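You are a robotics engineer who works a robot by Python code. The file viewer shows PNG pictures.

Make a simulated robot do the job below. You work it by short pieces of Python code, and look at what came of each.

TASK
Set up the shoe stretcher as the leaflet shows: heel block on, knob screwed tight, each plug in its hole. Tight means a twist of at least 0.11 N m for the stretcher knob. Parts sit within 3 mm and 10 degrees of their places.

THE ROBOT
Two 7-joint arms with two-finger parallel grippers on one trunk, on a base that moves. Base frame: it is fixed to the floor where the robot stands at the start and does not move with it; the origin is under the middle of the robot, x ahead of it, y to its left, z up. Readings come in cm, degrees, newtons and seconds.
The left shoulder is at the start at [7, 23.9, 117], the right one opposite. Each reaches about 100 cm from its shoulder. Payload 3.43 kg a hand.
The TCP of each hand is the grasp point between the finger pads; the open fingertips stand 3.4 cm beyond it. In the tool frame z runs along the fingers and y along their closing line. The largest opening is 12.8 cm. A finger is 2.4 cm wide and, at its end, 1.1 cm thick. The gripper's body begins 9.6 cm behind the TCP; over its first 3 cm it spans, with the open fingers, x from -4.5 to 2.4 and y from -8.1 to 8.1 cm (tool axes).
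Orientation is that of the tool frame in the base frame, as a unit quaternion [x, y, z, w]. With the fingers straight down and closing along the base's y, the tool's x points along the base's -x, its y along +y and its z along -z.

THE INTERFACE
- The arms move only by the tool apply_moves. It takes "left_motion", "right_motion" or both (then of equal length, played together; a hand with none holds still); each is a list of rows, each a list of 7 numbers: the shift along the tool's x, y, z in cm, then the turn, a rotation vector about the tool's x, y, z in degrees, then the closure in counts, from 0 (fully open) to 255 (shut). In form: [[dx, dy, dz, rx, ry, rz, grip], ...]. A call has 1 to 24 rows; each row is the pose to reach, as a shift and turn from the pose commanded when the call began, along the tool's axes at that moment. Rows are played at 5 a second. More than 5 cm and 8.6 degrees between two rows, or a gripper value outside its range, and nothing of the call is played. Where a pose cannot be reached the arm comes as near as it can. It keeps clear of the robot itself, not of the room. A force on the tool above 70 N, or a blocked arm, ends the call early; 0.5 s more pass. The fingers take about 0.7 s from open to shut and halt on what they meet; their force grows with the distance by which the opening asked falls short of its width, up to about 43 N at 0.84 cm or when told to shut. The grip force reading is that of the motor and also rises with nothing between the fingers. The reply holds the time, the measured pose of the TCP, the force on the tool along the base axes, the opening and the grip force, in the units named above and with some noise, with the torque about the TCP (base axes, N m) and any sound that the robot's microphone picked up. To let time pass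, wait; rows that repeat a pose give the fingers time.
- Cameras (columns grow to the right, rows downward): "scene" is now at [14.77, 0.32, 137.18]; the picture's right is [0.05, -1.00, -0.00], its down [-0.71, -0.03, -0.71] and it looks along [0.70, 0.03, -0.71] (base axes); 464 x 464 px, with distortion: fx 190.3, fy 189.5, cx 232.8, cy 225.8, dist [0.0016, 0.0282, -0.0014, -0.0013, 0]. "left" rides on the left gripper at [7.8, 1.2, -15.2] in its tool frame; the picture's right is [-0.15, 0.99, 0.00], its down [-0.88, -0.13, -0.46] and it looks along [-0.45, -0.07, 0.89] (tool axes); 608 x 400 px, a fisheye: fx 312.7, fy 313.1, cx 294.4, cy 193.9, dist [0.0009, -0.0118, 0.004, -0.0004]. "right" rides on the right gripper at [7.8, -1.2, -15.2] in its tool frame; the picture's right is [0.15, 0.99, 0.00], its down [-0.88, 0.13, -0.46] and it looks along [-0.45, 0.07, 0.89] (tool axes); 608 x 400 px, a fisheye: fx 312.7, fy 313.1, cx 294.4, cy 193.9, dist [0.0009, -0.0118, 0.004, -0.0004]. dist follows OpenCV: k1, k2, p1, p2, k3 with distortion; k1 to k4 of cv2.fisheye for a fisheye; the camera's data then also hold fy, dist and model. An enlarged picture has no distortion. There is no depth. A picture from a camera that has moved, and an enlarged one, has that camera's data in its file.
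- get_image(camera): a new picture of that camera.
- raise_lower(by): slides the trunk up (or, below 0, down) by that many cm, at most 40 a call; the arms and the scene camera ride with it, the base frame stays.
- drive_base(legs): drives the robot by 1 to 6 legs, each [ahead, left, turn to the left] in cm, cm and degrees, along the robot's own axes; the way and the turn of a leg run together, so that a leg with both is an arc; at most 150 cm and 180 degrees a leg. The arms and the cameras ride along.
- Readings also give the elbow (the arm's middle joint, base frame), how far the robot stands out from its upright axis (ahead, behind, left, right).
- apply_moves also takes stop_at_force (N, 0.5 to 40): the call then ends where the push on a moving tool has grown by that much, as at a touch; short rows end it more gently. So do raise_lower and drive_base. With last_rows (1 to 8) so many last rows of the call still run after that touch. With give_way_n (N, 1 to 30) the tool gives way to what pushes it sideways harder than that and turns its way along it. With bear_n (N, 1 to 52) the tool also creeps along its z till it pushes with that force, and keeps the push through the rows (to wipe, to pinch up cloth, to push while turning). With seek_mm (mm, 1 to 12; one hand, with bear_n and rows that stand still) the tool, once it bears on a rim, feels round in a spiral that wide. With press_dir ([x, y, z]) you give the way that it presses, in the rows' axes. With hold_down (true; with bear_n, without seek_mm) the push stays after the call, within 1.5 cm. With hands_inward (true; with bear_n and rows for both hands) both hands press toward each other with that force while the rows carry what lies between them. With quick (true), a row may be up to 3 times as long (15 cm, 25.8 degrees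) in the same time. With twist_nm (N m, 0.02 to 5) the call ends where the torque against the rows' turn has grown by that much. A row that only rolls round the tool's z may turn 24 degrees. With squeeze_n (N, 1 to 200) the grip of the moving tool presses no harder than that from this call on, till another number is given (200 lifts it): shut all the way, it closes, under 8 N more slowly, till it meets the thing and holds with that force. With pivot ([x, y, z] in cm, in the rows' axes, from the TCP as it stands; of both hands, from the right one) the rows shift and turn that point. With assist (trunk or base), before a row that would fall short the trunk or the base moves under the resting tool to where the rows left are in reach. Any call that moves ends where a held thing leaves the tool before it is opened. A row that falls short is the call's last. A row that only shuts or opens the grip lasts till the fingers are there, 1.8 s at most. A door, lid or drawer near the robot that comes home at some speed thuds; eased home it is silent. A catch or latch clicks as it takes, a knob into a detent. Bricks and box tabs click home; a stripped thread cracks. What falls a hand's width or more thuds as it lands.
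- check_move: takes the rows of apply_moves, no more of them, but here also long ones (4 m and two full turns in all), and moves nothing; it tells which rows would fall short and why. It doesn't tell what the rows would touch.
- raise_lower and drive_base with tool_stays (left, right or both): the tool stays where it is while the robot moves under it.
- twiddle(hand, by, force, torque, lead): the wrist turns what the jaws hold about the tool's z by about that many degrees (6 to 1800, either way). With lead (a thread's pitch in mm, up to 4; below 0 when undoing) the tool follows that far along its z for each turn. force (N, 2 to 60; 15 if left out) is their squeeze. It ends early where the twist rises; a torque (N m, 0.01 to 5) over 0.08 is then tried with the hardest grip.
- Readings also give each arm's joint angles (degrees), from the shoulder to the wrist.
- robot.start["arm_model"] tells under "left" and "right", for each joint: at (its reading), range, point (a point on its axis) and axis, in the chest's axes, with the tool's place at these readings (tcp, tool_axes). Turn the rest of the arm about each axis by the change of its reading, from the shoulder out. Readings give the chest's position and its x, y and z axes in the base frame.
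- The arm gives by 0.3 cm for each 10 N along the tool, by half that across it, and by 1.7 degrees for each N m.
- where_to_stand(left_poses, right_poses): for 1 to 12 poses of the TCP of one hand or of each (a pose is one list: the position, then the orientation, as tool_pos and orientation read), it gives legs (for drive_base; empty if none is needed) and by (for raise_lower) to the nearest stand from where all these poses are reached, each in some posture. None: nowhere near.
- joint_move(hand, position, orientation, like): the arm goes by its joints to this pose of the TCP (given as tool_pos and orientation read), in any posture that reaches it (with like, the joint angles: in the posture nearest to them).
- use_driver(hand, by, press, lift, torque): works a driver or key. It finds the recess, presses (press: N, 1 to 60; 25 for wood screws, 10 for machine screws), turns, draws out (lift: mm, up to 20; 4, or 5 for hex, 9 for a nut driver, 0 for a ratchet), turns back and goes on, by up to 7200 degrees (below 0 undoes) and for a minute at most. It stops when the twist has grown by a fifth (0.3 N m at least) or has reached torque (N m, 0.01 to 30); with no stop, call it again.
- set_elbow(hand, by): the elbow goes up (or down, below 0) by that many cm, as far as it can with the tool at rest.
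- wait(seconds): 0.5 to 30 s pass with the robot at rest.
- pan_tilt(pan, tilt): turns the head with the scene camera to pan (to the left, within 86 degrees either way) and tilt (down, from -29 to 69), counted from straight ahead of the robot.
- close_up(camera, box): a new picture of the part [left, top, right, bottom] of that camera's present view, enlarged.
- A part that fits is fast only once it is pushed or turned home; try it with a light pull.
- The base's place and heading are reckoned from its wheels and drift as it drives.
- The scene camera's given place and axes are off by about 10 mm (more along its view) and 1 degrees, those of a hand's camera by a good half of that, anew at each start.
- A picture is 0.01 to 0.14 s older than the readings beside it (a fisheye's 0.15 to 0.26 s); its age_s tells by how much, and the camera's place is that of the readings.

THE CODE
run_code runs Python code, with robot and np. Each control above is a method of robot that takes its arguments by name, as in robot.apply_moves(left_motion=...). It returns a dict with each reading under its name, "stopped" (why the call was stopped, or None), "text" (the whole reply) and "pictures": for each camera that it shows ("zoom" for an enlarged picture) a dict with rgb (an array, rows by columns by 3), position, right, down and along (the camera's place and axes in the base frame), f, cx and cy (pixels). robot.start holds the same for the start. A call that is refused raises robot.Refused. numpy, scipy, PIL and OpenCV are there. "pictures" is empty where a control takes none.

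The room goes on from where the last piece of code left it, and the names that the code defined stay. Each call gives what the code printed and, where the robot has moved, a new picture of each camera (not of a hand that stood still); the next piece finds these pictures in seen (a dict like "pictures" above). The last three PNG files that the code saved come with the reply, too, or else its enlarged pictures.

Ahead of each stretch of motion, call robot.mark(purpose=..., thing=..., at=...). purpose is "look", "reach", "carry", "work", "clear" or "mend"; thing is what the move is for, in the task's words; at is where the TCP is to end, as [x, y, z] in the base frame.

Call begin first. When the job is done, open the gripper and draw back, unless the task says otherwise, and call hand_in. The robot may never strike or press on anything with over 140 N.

Request:
begin()

```text
The code runs in /workdir/runs/start0.
time: 0.0
left_tool_pos: [66.29, 12.4, 117.01]
left_orientation: [0.0, 1.0, 0.001, -0.001]
left_ft_force: [0.0, 0.0, 0.5]
left_torque: [0.02, 0.04, 0.0]
left_width: 12.8
left_gripper_force: 0.1
left_joint angles: [102.9, 21.6, -73.4, 76.4, -82.8, 113.3, -122.0]
left_elbow: [46.73, 37.08, 127.03]
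right_tool_pos: [42.89, -29.86, 111.5]
right_orientation: [0.0, 1.0, 0.0, -0.001]
right_ft_force: [-0.1, 0.3, 0.4]
right_torque: [0.0, 0.0, 0.01]
right_width: 12.79
right_gripper_force: 0.1
right_joint angles: [92.5, 56.8, -58.2, 128.1, -66.6, 115.1, -103.1]
right_elbow: [32.25, -58.31, 119.9]
trunk travel left (down, up): [-65.0, 29.0]
robot x, y, heading: [-0.23, 0.17, -0.2]
stands out: [71.9, 29.9, 45.0, 66.3]
chest position: [0.39, -0.09, 116.88]
chest axes: [[1.0, 0.0, -0.0042], [0.0, 1.0, 0.0009], [0.0042, -0.0009, 1.0]]
head pan, tilt: [2.7, 44.9]
at 0 s; pictures: scene, right, left
```

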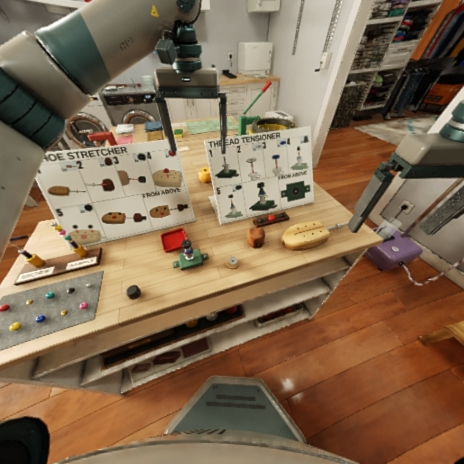

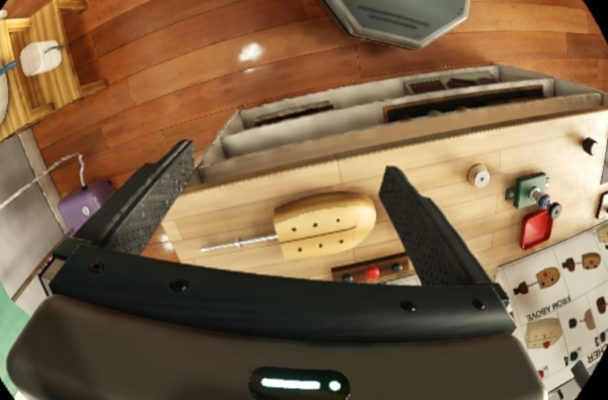

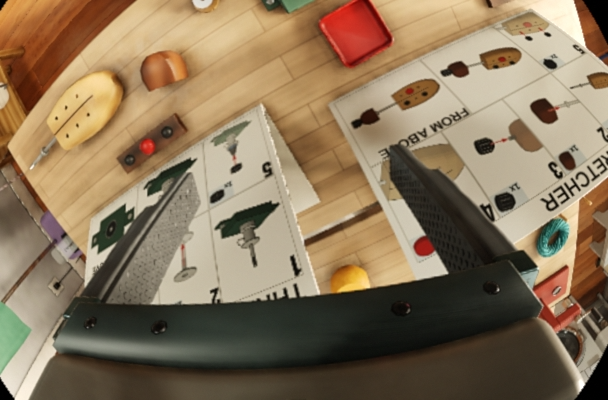

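```python
from PIL import Image
import cv2
print(robot.start.keys())
def save(rgb,name,scale=1):
    im=Image.fromarray(np.asarray(rgb).astype(np.uint8))
    if scale!=1: im=im.resize((int(im.width*scale),int(im.height*scale)),Image.LANCZOS)
    im.save(name)
r=robot.close_up(camera="scene",box=[30,130,200,260])
print(r['text']); z=r['pictures']['zoom']; print({k:(v if k!='rgb' else v.shape) for k,v in z.items()})
save(z['rgb'],'a.png')
r=robot.close_up(camera="scene",box=[220,180,370,290]);save(r['pictures']['zoom']['rgb'],'b.png')
r=robot.close_up(camera="scene",box=[0,210,230,350]);save(r['pictures']['zoom']['rgb'],'c.png')
print({k:(v if k!='rgb' else v.shape) for k,v in robot.start['pictures']['scene'].items()})
```

```text
dict_keys(['stopped', 'text', 'time', 'left_tool_pos', 'left_orientation', 'left_ft_force', 'left_torque', 'left_width', 'left_gripper_force', 'left_joint angles', 'left_elbow', 'right_tool_pos', 'right_orientation', 'right_ft_force', 'right_torque', 'right_width', 'right_gripper_force', 'right_joint angles', 'right_elbow', 'trunk travel left (down, up)', 'robot x, y, heading', 'stands out', 'chest position', 'chest axes', 'head pan, tilt', 'pictures', 'arm_model'])
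2.85 times; it has an f, cx and cy of its own
{'position': array([ 14.77,   0.32, 137.18]), 'right': array([ 0.0478, -0.9989, -0.0011]), 'down': array([-0.708 , -0.0331, -0.7054]), 'along': array([ 0.7046,  0.0345, -0.7088]), 'f': 542.5, 'cx': 556.8, 'cy': 319.3, 'age_s': 0.115, 'rgb': (464, 464, 3)}
{'position': array([ 14.77,   0.32, 137.18]), 'right': array([ 0.0478, -0.9989, -0.0011]), 'down': array([-0.708 , -0.0331, -0.7054]), 'along': array([ 0.7046,  0.0345, -0.7088]), 'f': 190.3, 'cx': 232.8, 'cy': 225.8, 'fy': 189.5, 'dist': array([ 0.0016,  0.0282, -0.0014, -0.0013,  0.    ]), 'model': 'radial', 'age_s': 0.115, 'rgb': (464, 464, 3)}
at 0 s; pictures: a.png, b.png, c.png
```

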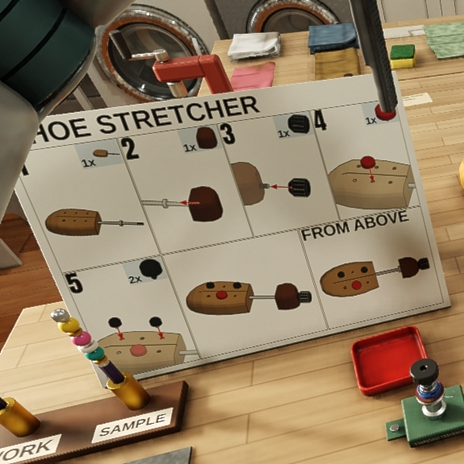

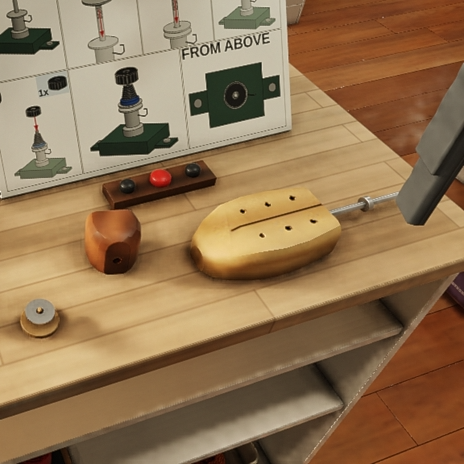

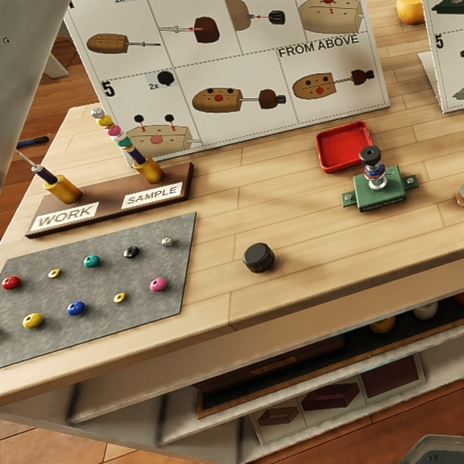

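```python
def zoom(cam,box,name=None,scale=2):
    r=robot.close_up(camera=cam,box=box); z=r['pictures']['zoom']
    if name: save(z['rgb'],name,scale)
    return z
z=zoom('scene',[125,175,195,245],'a.png')
z=zoom('scene',[50,190,130,270],'b.png')
z=zoom('scene',[110,130,190,210],'c.png')
```

```text
at 0 s; pictures: a.png, b.png, c.png
```

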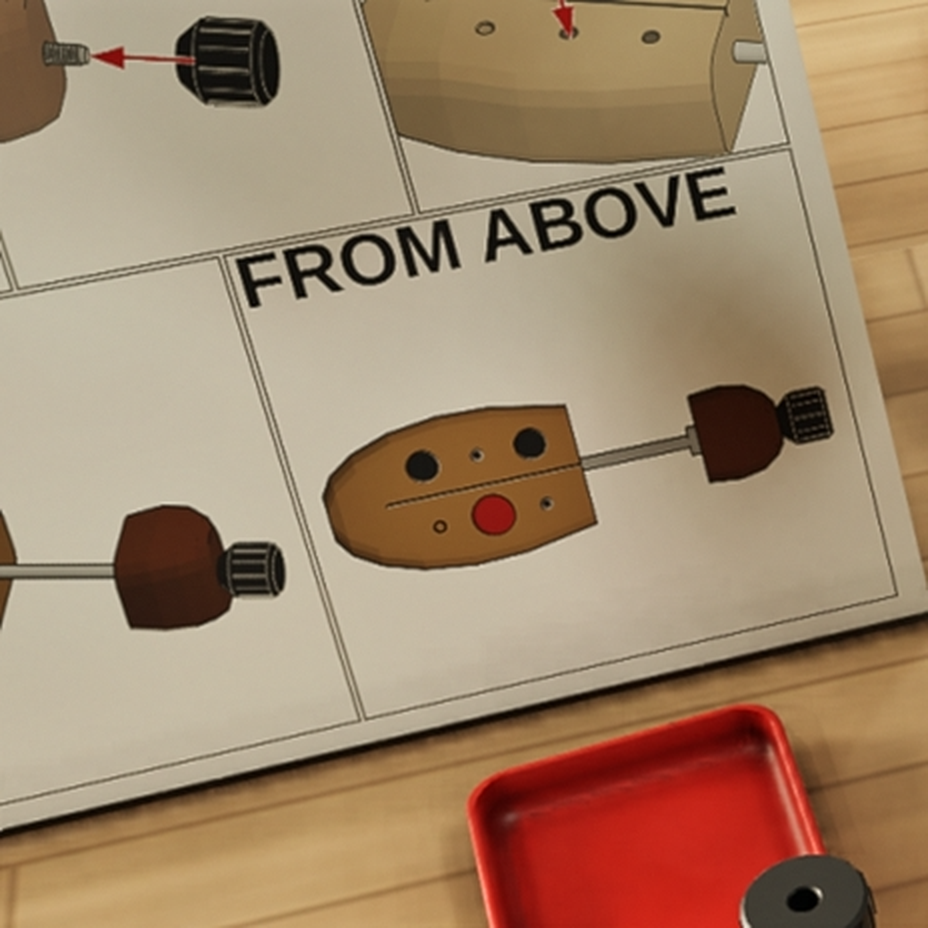

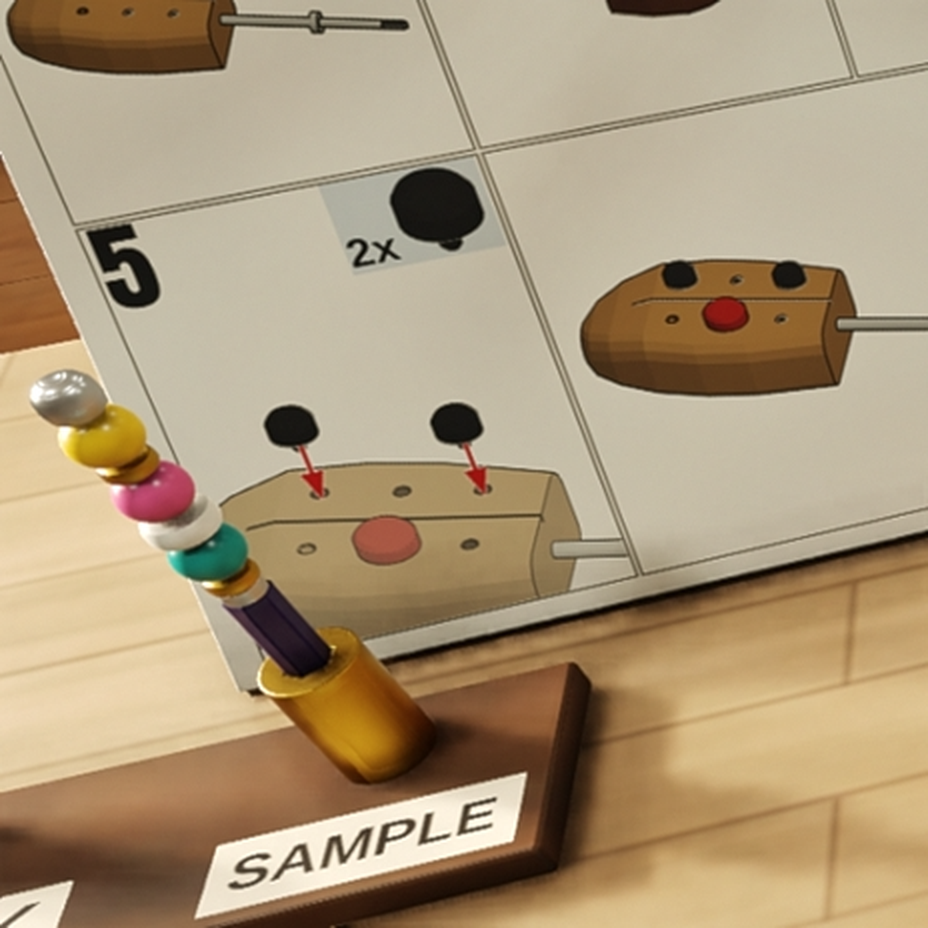

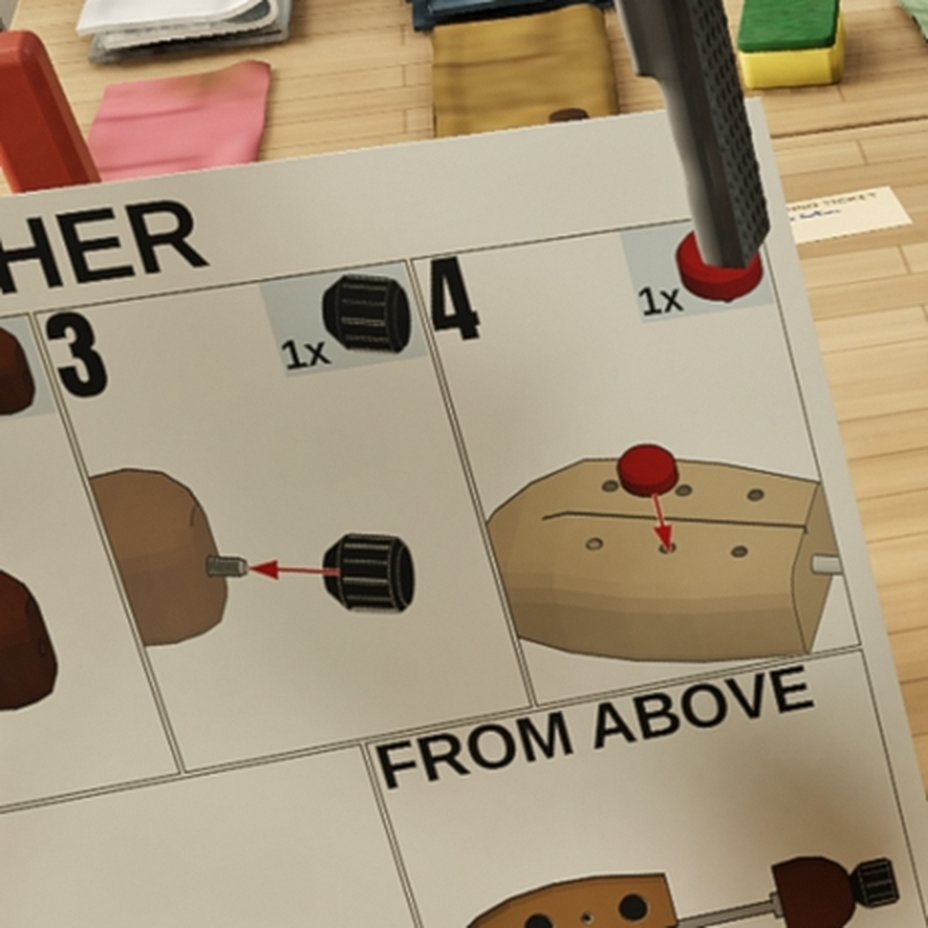

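```python
z=zoom('left',[330,10,608,240],'a.png',1.6)
z=zoom('right',[180,160,430,310],'b.png',1.6)
z=zoom('left',[10,30,230,190],'c.png',1.6)
```

```text
at 0 s; pictures: a.png, b.png, c.png
```

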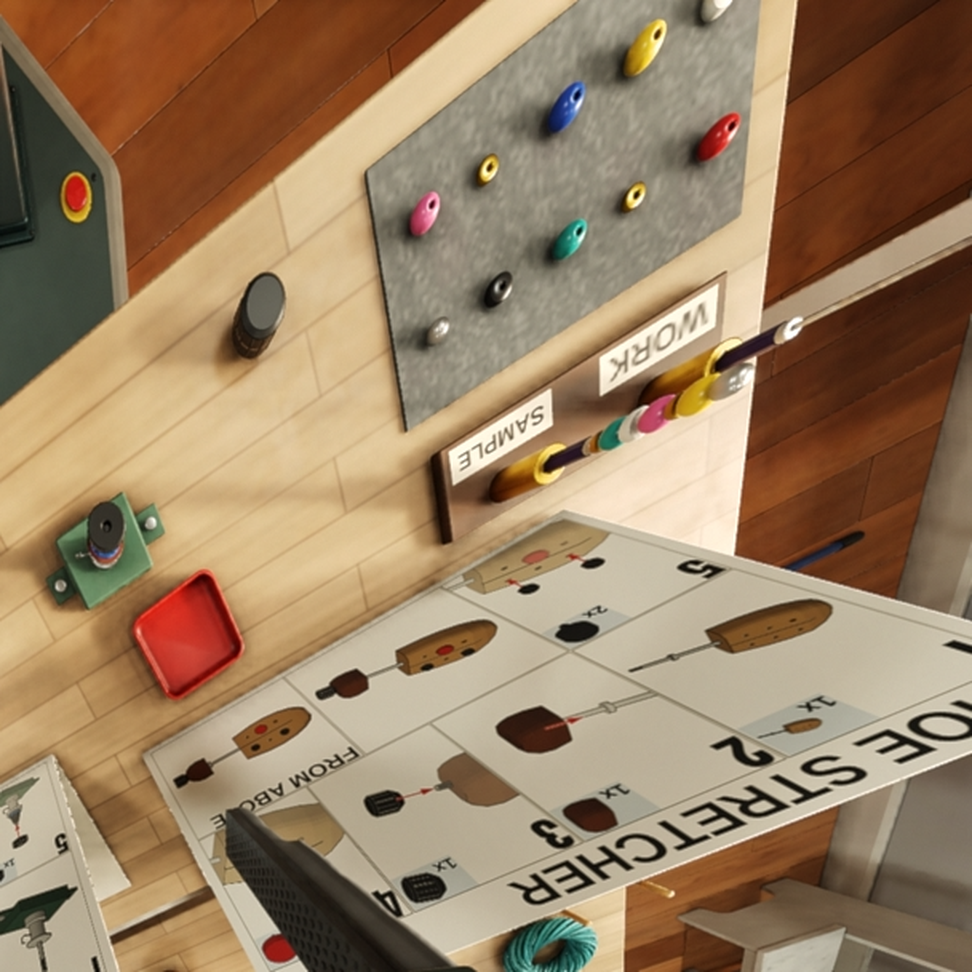

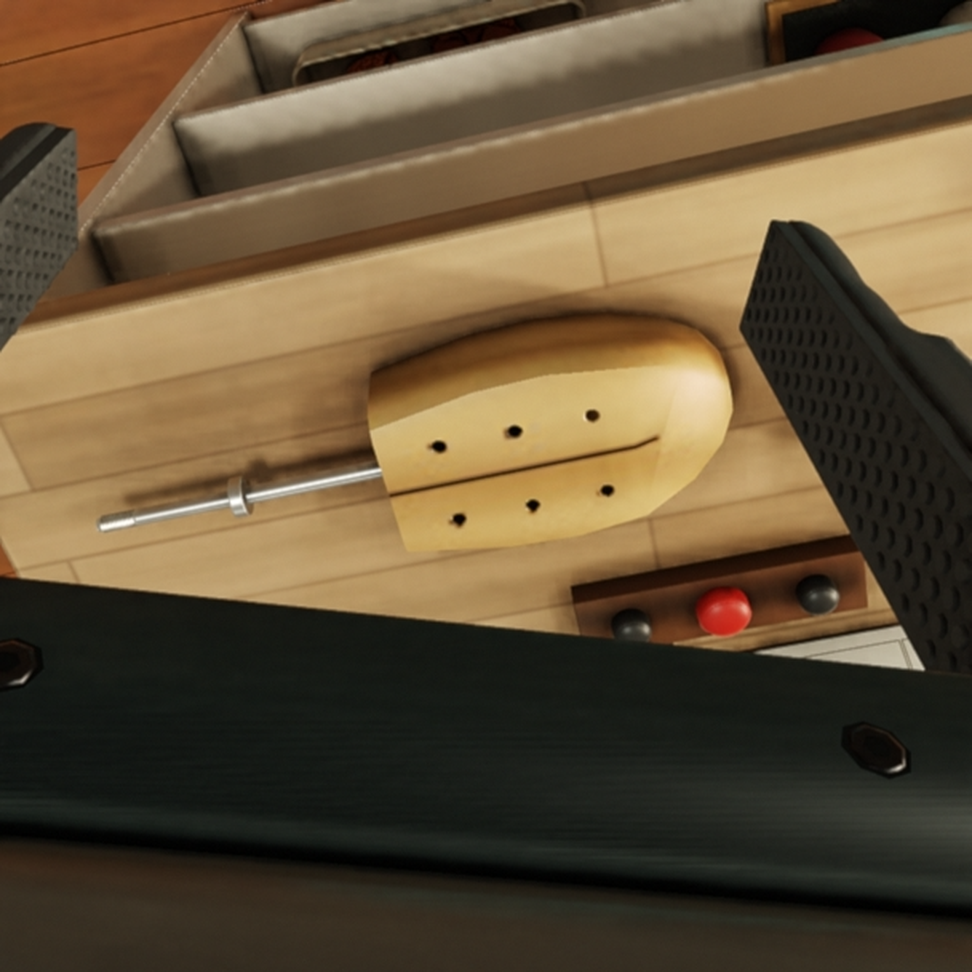

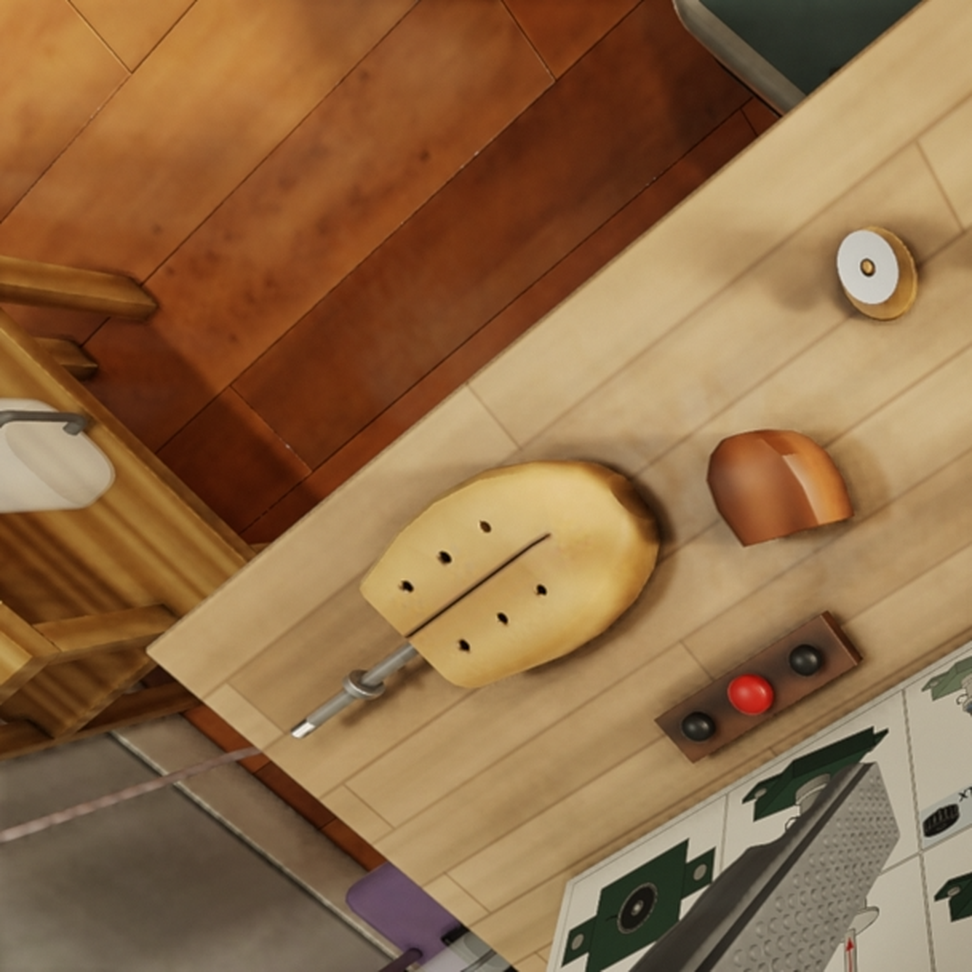

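```python
Z={}
Z['s1']=zoom('scene',[275,200,355,280],'a.png')
Z['s2']=zoom('scene',[235,195,295,255],'b.png')
Z['s3']=zoom('scene',[60,140,140,220],'c.png')
for k in Z: print(k,{a:(b if a!='rgb' else b.shape) for a,b in Z[k].items()})
```

```text
s1 {'position': array([ 14.77,   0.32, 137.18]), 'right': array([ 0.0478, -0.9989, -0.0011]), 'down': array([-0.708 , -0.0331, -0.7054]), 'along': array([ 0.7046,  0.0345, -0.7088]), 'f': 1098.5, 'cx': -241.7, 'cy': 149.6, 'age_s': 0.115, 'rgb': (464, 464, 3)}
s2 {'position': array([ 14.77,   0.32, 137.18]), 'right': array([ 0.0478, -0.9989, -0.0011]), 'down': array([-0.708 , -0.0331, -0.7054]), 'along': array([ 0.7046,  0.0345, -0.7088]), 'f': 1466.2, 'cx': -16.4, 'cy': 237.8, 'age_s': 0.115, 'rgb': (464, 464, 3)}
s3 {'position': array([ 14.77,   0.32, 137.18]), 'right': array([ 0.0478, -0.9989, -0.0011]), 'down': array([-0.708 , -0.0331, -0.7054]), 'along': array([ 0.7046,  0.0345, -0.7088]), 'f': 1105.9, 'cx': 990.2, 'cy': 495.8, 'age_s': 0.115, 'rgb': (464, 464, 3)}
at 0 s; pictures: a.png, b.png, c.png
```

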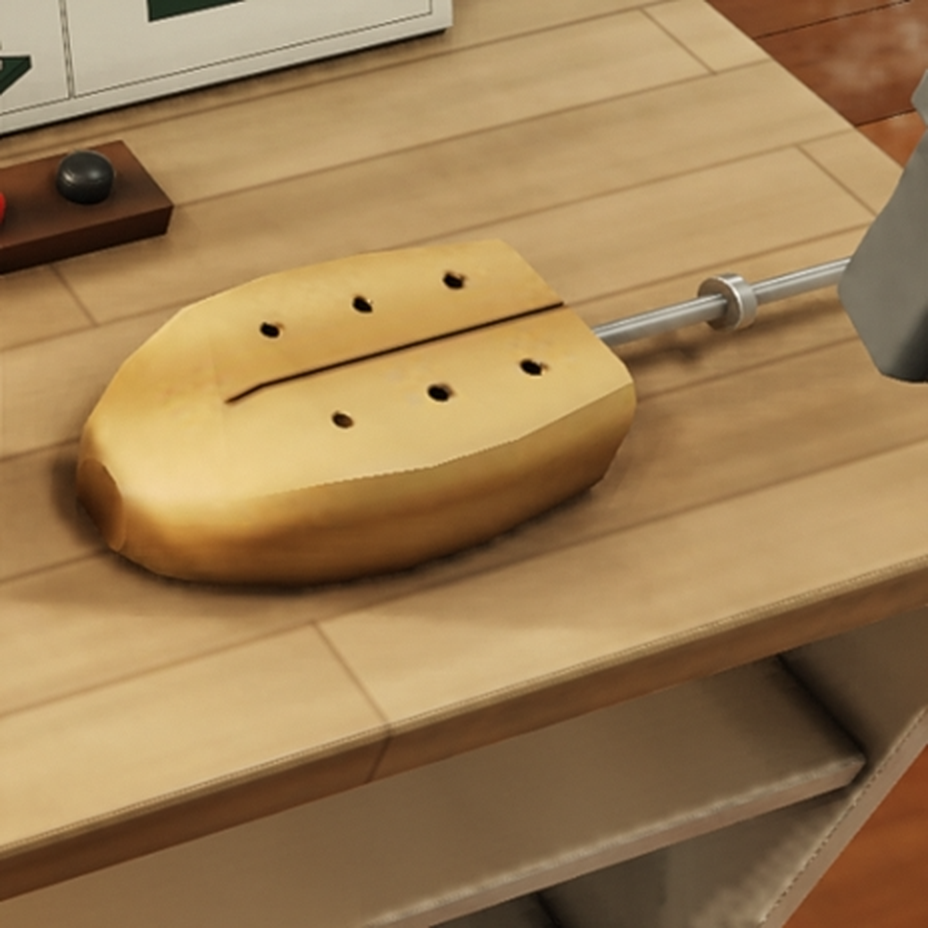

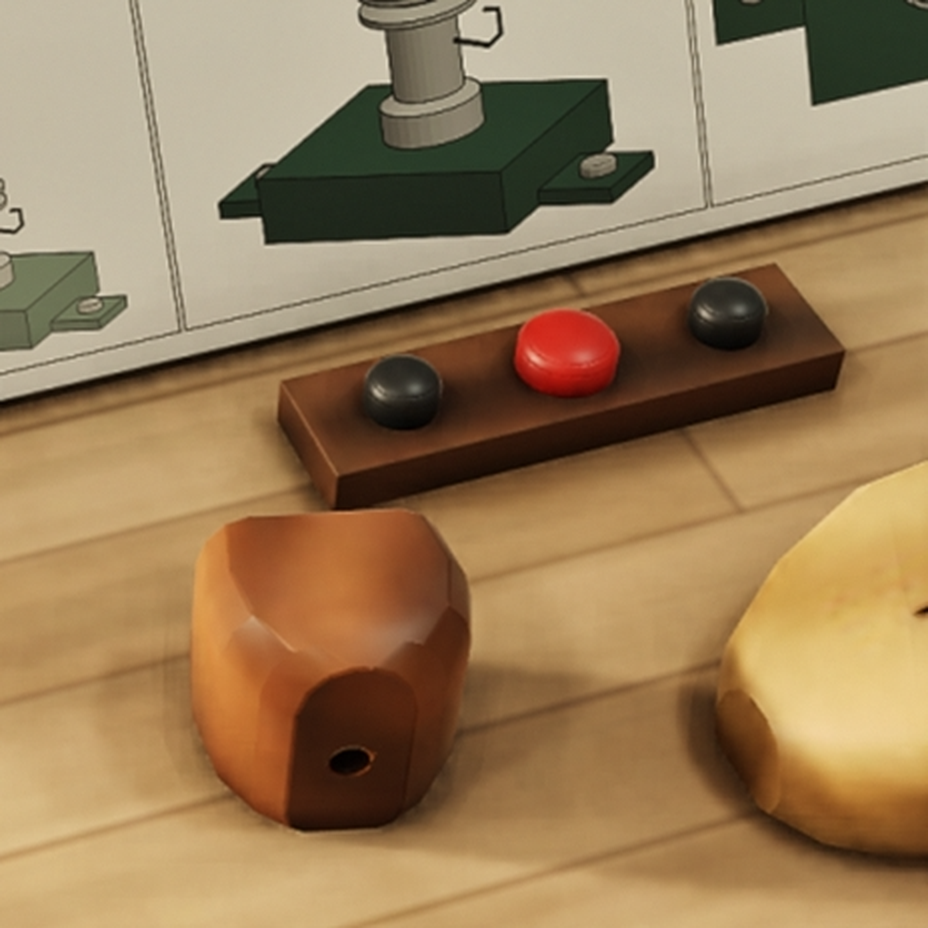

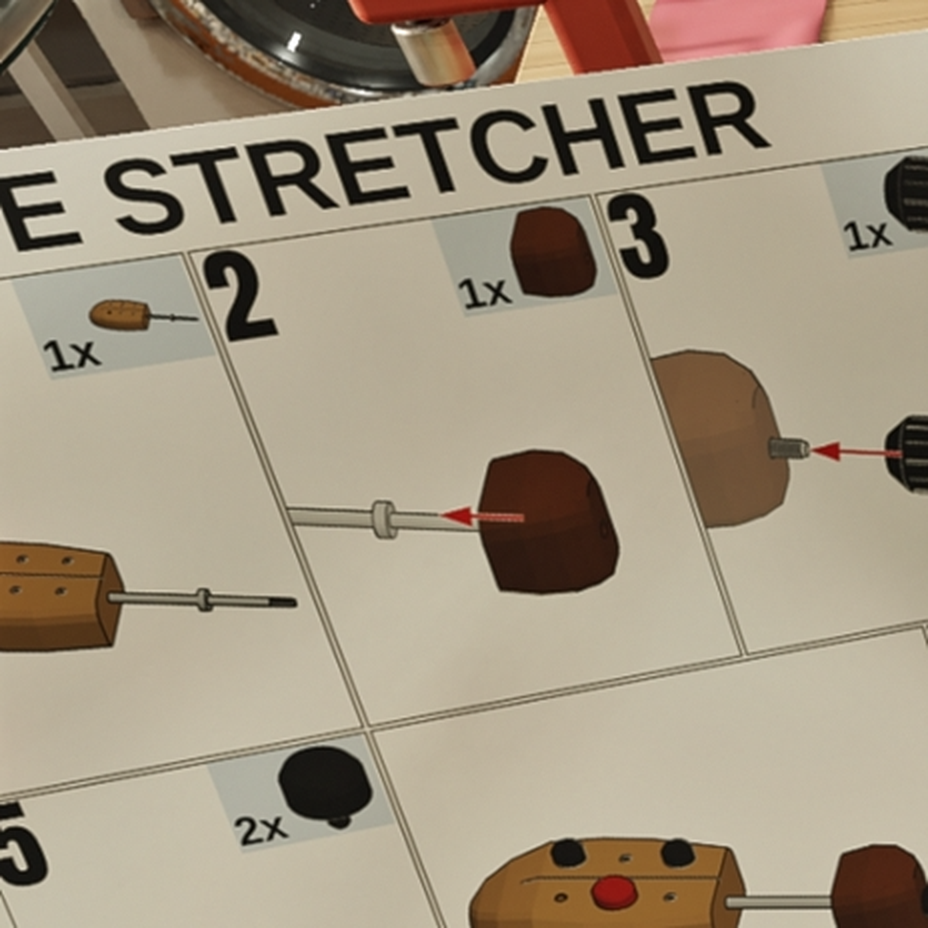

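```python
Z['r1']=zoom('right',[195,165,385,300],'a.png',1.6)
Z['l1']=zoom('left',[20,50,200,190],'b.png',1.6)
Z['l2']=zoom('left',[130,35,210,115],'c.png',1.6)
for k in Z: print(k,{a:(b if a!='rgb' else b.shape) for a,b in Z[k].items()})
```

```text
s1 {'position': array([ 14.77,   0.32, 137.18]), 'right': array([ 0.0478, -0.9989, -0.0011]), 'down': array([-0.708 , -0.0331, -0.7054]), 'along': array([ 0.7046,  0.0345, -0.7088]), 'f': 1098.5, 'cx': -241.7, 'cy': 149.6, 'age_s': 0.115, 'rgb': (464, 464, 3)}
s2 {'position': array([ 14.77,   0.32, 137.18]), 'right': array([ 0.0478, -0.9989, -0.0011]), 'down': array([-0.708 , -0.0331, -0.7054]), 'along': array([ 0.7046,  0.0345, -0.7088]), 'f': 1466.2, 'cx': -16.4, 'cy': 237.8, 'age_s': 0.115, 'rgb': (464, 464, 3)}
s3 {'position': array([ 14.77,   0.32, 137.18]), 'right': array([ 0.0478, -0.9989, -0.0011]), 'down': array([-0.708 , -0.0331, -0.7054]), 'along': array([ 0.7046,  0.0345, -0.7088]), 'f': 1105.9, 'cx': 990.2, 'cy': 495.8, 'age_s': 0.115, 'rgb': (464, 464, 3)}
r1 {'position': array([ 35.15, -31.03, 126.73]), 'right': array([-1.463e-01,  9.892e-01, -3.000e-04]), 'down': array([0.881 , 0.1304, 0.4548]), 'along': array([ 0.45  ,  0.0664, -0.8905]), 'f': 930.2, 'cx': 319.0, 'cy': 178.3, 'age_s': 0.243, 'rgb': (608, 608, 3)}
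l1 {'position': array([ 58.51,  13.58, 132.04]), 'right': array([1.469e-01, 9.891e-01, 1.000e-04]), 'down': array([ 0.8811, -0.1308,  0.4545]), 'along': array([ 0.4496, -0.0666, -0.8907]), 'f': 572.8, 'cx': 786.2, 'cy': 513.4, 'age_s': 0.225, 'rgb': (608, 608, 3)}
l2 {'position': array([ 58.51,  13.58, 132.04]), 'right': array([1.469e-01, 9.891e-01, 1.000e-04]), 'down': array([ 0.8811, -0.1308,  0.4545]), 'along': array([ 0.4496, -0.0666, -0.8907]), 'f': 1669.8, 'cx': 1080.0, 'cy': 1045.7, 'age_s': 0.225, 'rgb': (608, 608, 3)}
at 0 s; pictures: a.png, b.png, c.png
```

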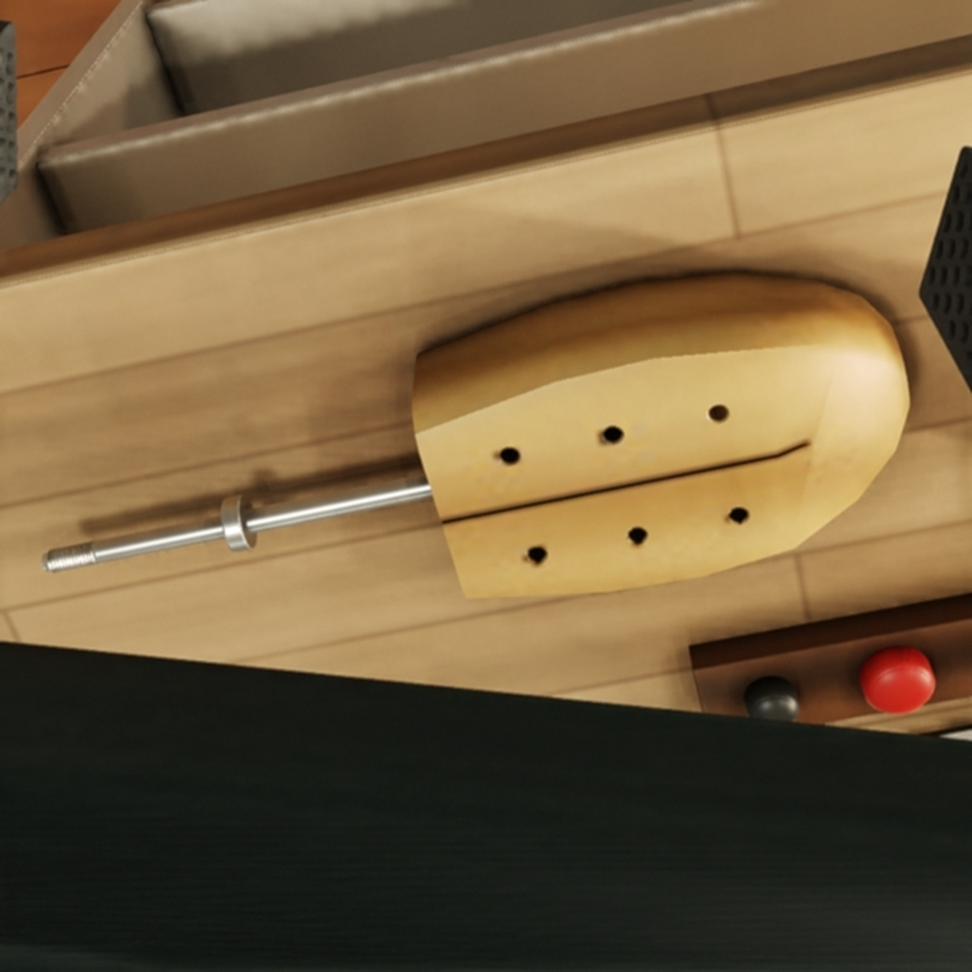

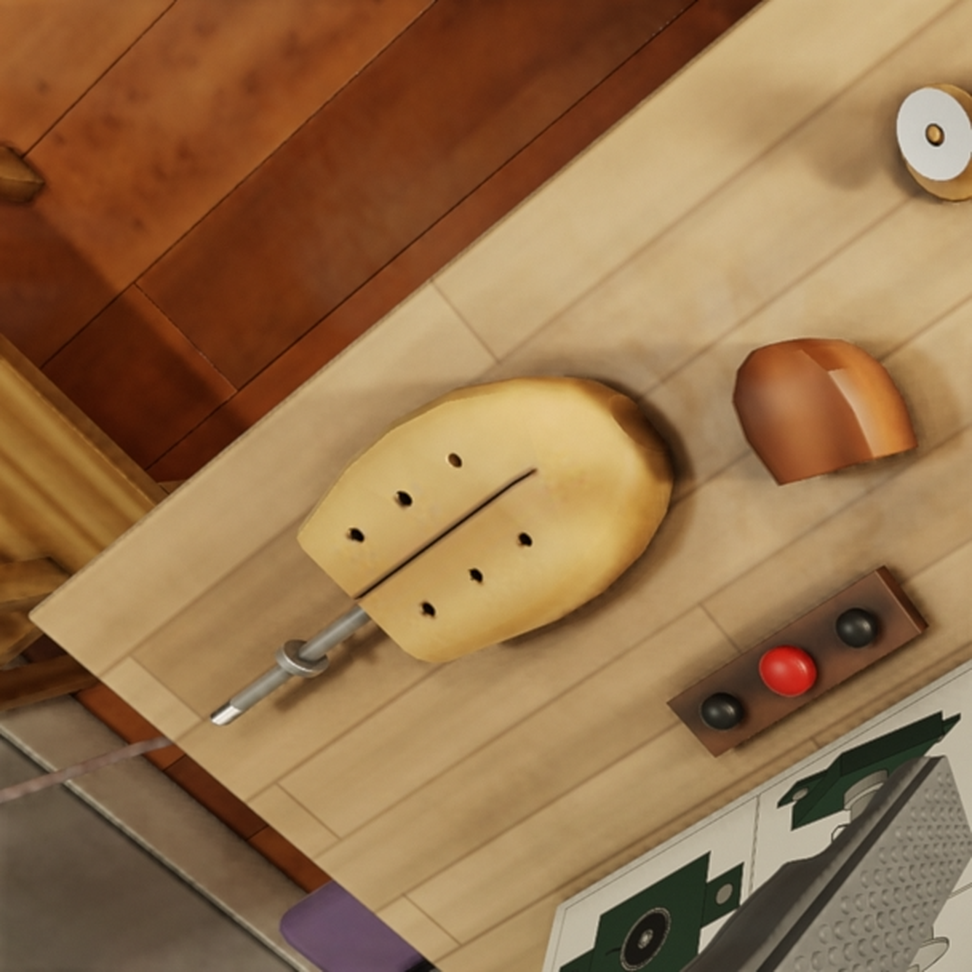

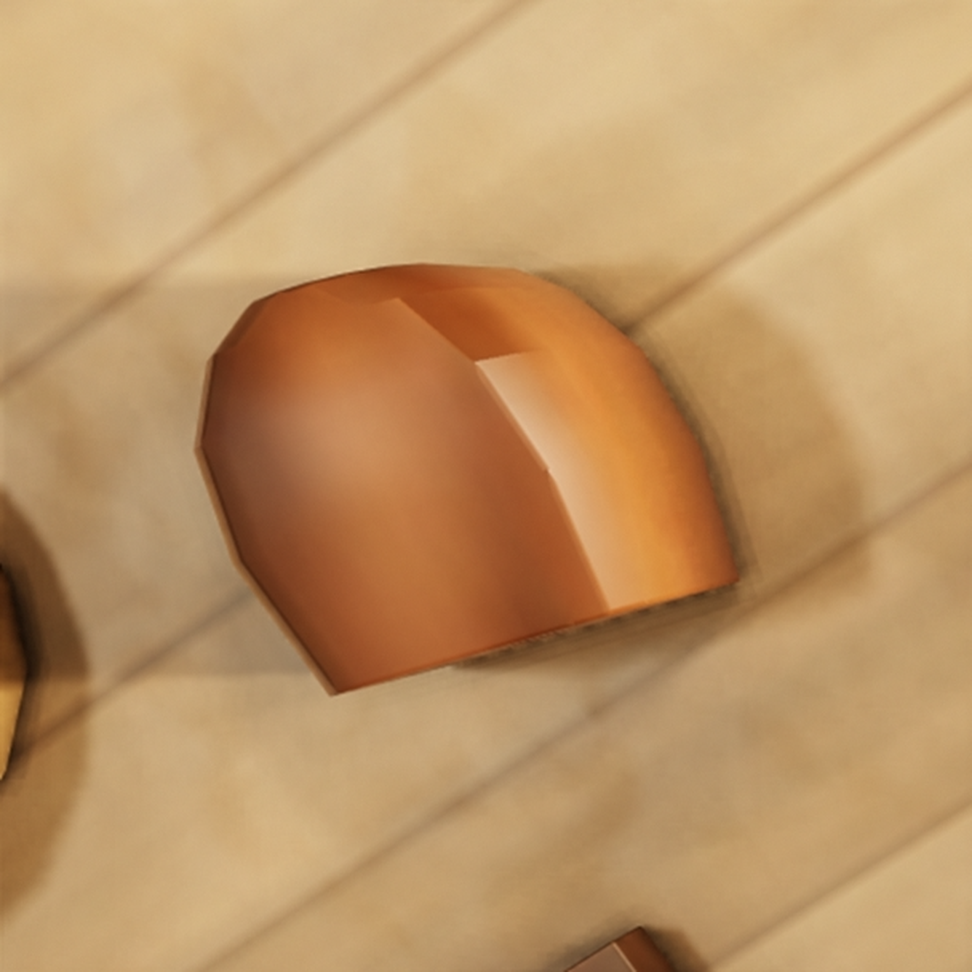

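```python
from scipy.spatial.transform import Rotation as Rot
np.set_printoptions(precision=2,suppress=True,linewidth=160)
def ray(z,u,v,s=1):
    u=(u+0.5)/s-0.5; v=(v+0.5)/s-0.5
    if z.get('model') is None:
        x=(u-z['cx'])/z['f']; y=(v-z['cy'])/z['f']
    else:
        K=np.array([[z['f'],0,z['cx']],[0,z['fy'],z['cy']],[0,0,1.]])
        p=np.array([[[u,v]]],float)
        if z['model']=='radial': x,y=cv2.undistortPoints(p,K,np.array(z['dist']))[0,0]
        else: x,y=cv2.fisheye.undistortPoints(p,K,np.array(z['dist'],float))[0,0]
    d=x*np.array(z['right'])+y*np.array(z['down'])+np.array(z['along'])
    return np.array(z['position'],float),d/np.linalg.norm(d)
def tri(rays):
    A=np.zeros((3,3));b=np.zeros(3)
    for o,d in rays:
        M=np.eye(3)-np.outer(d,d);A+=M;b+=M@o
    p=np.linalg.solve(A,b)
    return p,np.array([np.linalg.norm(np.cross(p-o,d)) for o,d in rays])
def onz(r,zz):
    o,d=r; return o+d*(zz-o[2])/d[2]
def proj(z,p,s=1):
    q=np.array(p,float)-z['position']
    c=np.array([q@z['right'],q@z['down'],q@z['along']])
    if z.get('model') is None: u=np.array([z['cx']+z['f']*c[0]/c[2],z['cy']+z['f']*c[1]/c[2]])
    else:
        K=np.array([[z['f'],0,z['cx']],[0,z['fy'],z['cy']],[0,0,1.]])
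        if z['model']=='radial': u=cv2.projectPoints(c.reshape(1,1,3),np.zeros(3),np.zeros(3),K,np.array(z['dist']))[0][0,0]
        else: u=cv2.fisheye.projectPoints(c.reshape(1,1,3),np.zeros(3),np.zeros(3),K,np.array(z['dist'],float))[0][0,0]
    return (u+0.5)*s-0.5
pts={
'Ntoe':dict(s1=(342,420),r1=(718,412),l1=(455,460)),
'Nmid':dict(s1=(439,392),r1=(613,434),l1=(404,498)),
'Nheel':dict(s1=(531,367),r1=(510,455),l1=(356,535)),
'Ftoe':dict(s1=(270,329),r1=(739,515),l1=(525,540)),
'Fmid':dict(s1=(362,304),r1=(638,535),l1=(476,575)),
'Fheel':dict(s1=(454,280),r1=(537,554),l1=(428,609)),
'slitend':dict(s1=(563,304),r1=(443,521),l1=(357,598)),
'slittoe':dict(s1=(227,402),r1=(809,443),l1=(536,469)),
'collar':dict(s1=(728,302),r1=(238,522),l1=(302,658)),
'tip':dict(r1=(44,563),l1=(217,719)),
'red':dict(s2=(567,345),r1=(898,680),l1=(788,671)),
'blkR':dict(s2=(728,308),r1=(772,700),l1=(722,711)),
'blkL':dict(s2=(403,386),l1=(857,628)),
'plankT':dict(s1=(315,622),r1=(737,236),l1=(498,360)),
'plankE':dict(s1=(388,728),r1=(712,94),l1=(432,281)),
'holderNR':dict(s1=(173,206),r1=(690,646+22),l1=(668,704)),
}
SC=lambda k:2 if k[0]=='s' else 1.6
for n,o in pts.items():
    p,e=tri([ray(Z[k],*uv,SC(k)) for k,uv in o.items()])
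    s=''
    ks=list(o)
    for i in range(len(ks)):
        for j in range(i):
            s+=f" {ks[i]}{ks[j]}"+str(tri([ray(Z[k],*o[k],SC(k)) for k in (ks[i],ks[j])])[0])
    print(n,p,e,s)
```

```text
Ntoe [ 57.52 -21.41  89.71] [0.5  0.44 0.12]  r1s1[ 57.57 -21.45  89.72] l1s1[ 57.5  -20.99  90.31] l1r1[ 57.38 -21.59  89.29]
Nmid [ 58.63 -24.37  89.85] [0.49 0.43 0.12]  r1s1[ 58.65 -24.41  89.91] l1s1[ 58.61 -23.95  90.41] l1r1[ 58.51 -24.55  89.43]
Nheel [ 59.76 -27.29  89.91] [0.46 0.41 0.09]  r1s1[ 59.76 -27.32  89.95] l1s1[ 59.73 -26.87  90.42] l1r1[ 59.65 -27.48  89.52]
Ftoe [ 61.06 -20.04  89.75] [0.5  0.46 0.06]  r1s1[ 61.1  -20.06  89.74] l1s1[ 61.03 -19.64  90.36] l1r1[ 60.95 -20.21  89.34]
Fmid [ 62.18 -22.97  89.83] [0.49 0.45 0.07]  r1s1[ 62.22 -22.99  89.83] l1s1[ 62.13 -22.56  90.42] l1r1[ 62.08 -23.15  89.43]
Fheel [ 63.29 -25.94  89.89] [0.48 0.44 0.07]  r1s1[ 63.29 -25.96  89.94] l1s1[ 63.24 -25.53  90.46] l1r1[ 63.2  -26.13  89.49]
slitend [ 62.39 -28.94  89.92] [0.48 0.4  0.14]  r1s1[ 62.44 -28.99  89.95] l1s1[ 62.31 -28.47  90.47] l1r1[ 62.3  -29.14  89.51]
slittoe [ 58.39 -18.39  89.36] [0.51 0.44 0.12]  r1s1[ 58.48 -18.42  89.32] l1s1[ 58.34 -17.97  90.  ] l1r1[ 58.25 -18.56  88.94]
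collar [ 64.86 -35.38  87.89] [0.42 0.37 0.09]  r1s1[ 64.77 -35.37  88.05] l1s1[ 64.81 -34.98  88.35] l1r1[ 64.81 -35.58  87.51]
tip [ 67.13 -41.67  87.75] [0.04 0.04]  l1r1[ 67.13 -41.67  87.75]
red [ 69.21 -12.2   86.98] [0.59 0.59 0.01]  r1s2[ 69.21 -12.19  86.97] l1s2[ 69.06 -11.85  87.8 ] l1r1[ 69.14 -12.35  86.47]
blkR [ 70.74 -16.38  87.02] [0.59 0.6  0.02]  r1s2[ 70.69 -16.38  87.06] l1s2[ 70.59 -16.    87.81] l1r1[ 70.68 -16.54  86.51]
blkL [67.49 -7.71 87.72] [0.09 0.09]  l1s2[67.49 -7.71 87.72]
plankT [ 53.77 -21.    85.15] [0.47 0.38 0.21]  r1s1[ 53.83 -21.08  85.2 ] l1s1[ 53.75 -20.58  85.76] l1r1[ 53.62 -21.16  84.69]
plankE [ 50.11 -22.55  84.66] [0.84 0.92 0.14]  r1s1[ 49.82 -22.54  85.17] l1s1[ 50.4  -21.98  85.51] l1r1[ 49.79 -22.88  83.81]
holderNR [ 70.12 -19.37  86.4 ] [0.49 0.5  0.06]  r1s1[ 70.23 -19.35  86.27] l1s1[ 69.98 -18.99  87.1 ] l1r1[ 70.06 -19.56  86.01]
at 0 s; pictures: none, as the robot has not moved
```

```python
Z['s4']=zoom('scene',[114,272,154,312],'a.png')
Z['l3']=zoom('left',[400,40,460,100],None)
Z['r2']=zoom('right',[560,115,608,175],'c.png',1.6)
S0=robot.start['pictures']
print(robot.start['arm_model'])
T=85.0
print('corner',onz(ray(Z['l1'],30,615,1.6),T-0.3), onz(ray(S0['scene'],383,241),T+0.6))
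print('right edge',onz(ray(Z['l1'],420,968,1.6),T-0.3),onz(ray(Z['s1'],706,0,2),T+0.6),onz(ray(Z['s1'],900,165,2),T+0.6))
print('front edge',onz(ray(Z['l1'],765,0,1.6),T-0.3),onz(ray(Z['s1'],0,850,2),T+0.6),onz(ray(Z['s1'],927,555,2),T+0.6),onz(ray(S0['scene'],0,362),T+0.6))
print('knob',onz(ray(S0['scene'],134,290),T+3))
print('leaflet R bottom',onz(ray(S0['scene'],219,224),T+0.6),onz(ray(S0['scene'],314,203),T+0.6))
print('leaflet L bottom',onz(ray(S0['scene'],195,221),T+0.6),onz(ray(S0['scene'],71,250),T+0.6))
print('tensioner',onz(ray(S0['scene'],190,262),T+1.5),'disc',onz(ray(S0['scene'],233,262),T+2))
print('base front',onz(ray(S0['scene'],235,377),25))
print('knob L',proj(S0['left'],onz(ray(S0['scene'],134,290),T+3)))
u=proj(S0['left'],onz(ray(S0['scene'],134,290),T+2))
Z['l3']=zoom('left',[int(u[0]-30),max(0,int(u[1]-30)),int(u[0]+30),max(0,int(u[1]-30))+60],'b.png',1.6)
```

```text
{'left': {'at': [102.94, 21.63, -73.37, 76.36, -82.79, 113.3, -122.02], 'range': [[-66.0, 170.0], [-23.0, 147.0], [-147.0, 147.0], [2.0, 144.0], [-164.0, 164.0], [-115.0, 115.0], [-172.0, 172.0]], 'point': [[6.51, 16.43, 0.05], [6.51, 24.05, 0.04], [18.14, 28.79, 2.76], [46.2, 36.94, 10.29], [54.07, 30.41, 14.99], [65.15, 12.6, 24.14], [65.19, 12.59, 18.64]], 'axis': [[0.0, -1.0, 0.0009], [-0.2281, 0.0009, 0.9736], [-0.9051, -0.3687, -0.2117], [0.3212, -0.2669, -0.9086], [-0.4842, 0.7783, -0.3998], [0.8478, 0.5303, 0.0058], [-0.0074, 0.0009, 1.0]], 'slides': [False, False, False, False, False, False, False], 'tcp': [65.32, 12.58, 0.54], 'tool_axes': [[-1.0, -0.0001, -0.0074], [-0.0001, 1.0, -0.0009], [0.0074, -0.0009, -1.0]]}, 'right': {'at': [92.49, 56.78, -58.15, 128.05, -66.58, 115.1, -103.09], 'range': [[-66.0, 170.0], [-23.0, 147.0], [-147.0, 147.0], [2.0, 144.0], [-164.0, 164.0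], [-115.0, 115.0], [-172.0, 172.0]], 'point': [[6.51, -16.22, 0.08], [6.51, -23.84, 0.09], [13.54, -34.59, 0.43], [32.19, -58.16, 3.06], [37.15, -49.86, 8.84], [41.77, -29.66, 18.56], [41.81, -29.67, 13.06]], 'axis': [[0.0, -1.0, 0.0009], [0.0476, -0.0009, -0.9989], [0.5472, -0.8366, 0.0268], [-0.4813, -0.2883, 0.8278], [0.2019, 0.8825, 0.4248], [-0.974, 0.2264, -0.0074], [0.0073, -0.001, -1.0]], 'slides': [False, False, False, False, False, False, False], 'tcp': [41.94, -29.69, -5.04], 'tool_axes': [[-1.0, 0.0, -0.0073], [0.0, 1.0, -0.001], [0.0073, -0.001, -1.0]]}}
corner [ 61.08 -51.36  84.7 ] [ 60.89 -50.16  85.6 ]
right edge [ 84.88 -43.82  84.7 ] [ 84.34 -41.87  85.6 ] [ 75.01 -45.53  85.6 ]
front edge [43.21 -3.98 84.7 ] [ 46.09 -10.94  85.6 ] [ 57.33 -39.46  85.6 ] [22.7  50.13 85.6 ]
knob [37.68 28.32 88.  ]
leaflet R bottom [66.78  8.2  85.6 ] [ 81.65 -31.7   85.6 ]
leaflet L bottom [68.01 17.76 85.6 ] [51.98 56.24 85.6 ]
tensioner [48.34 15.5  86.5 ] disc [48.63  1.93 87.  ]
base front [27.62 -0.03 25.  ]
knob L [376.98 -95.43]
at 0 s; pictures: a.png, c.png, b.png
```

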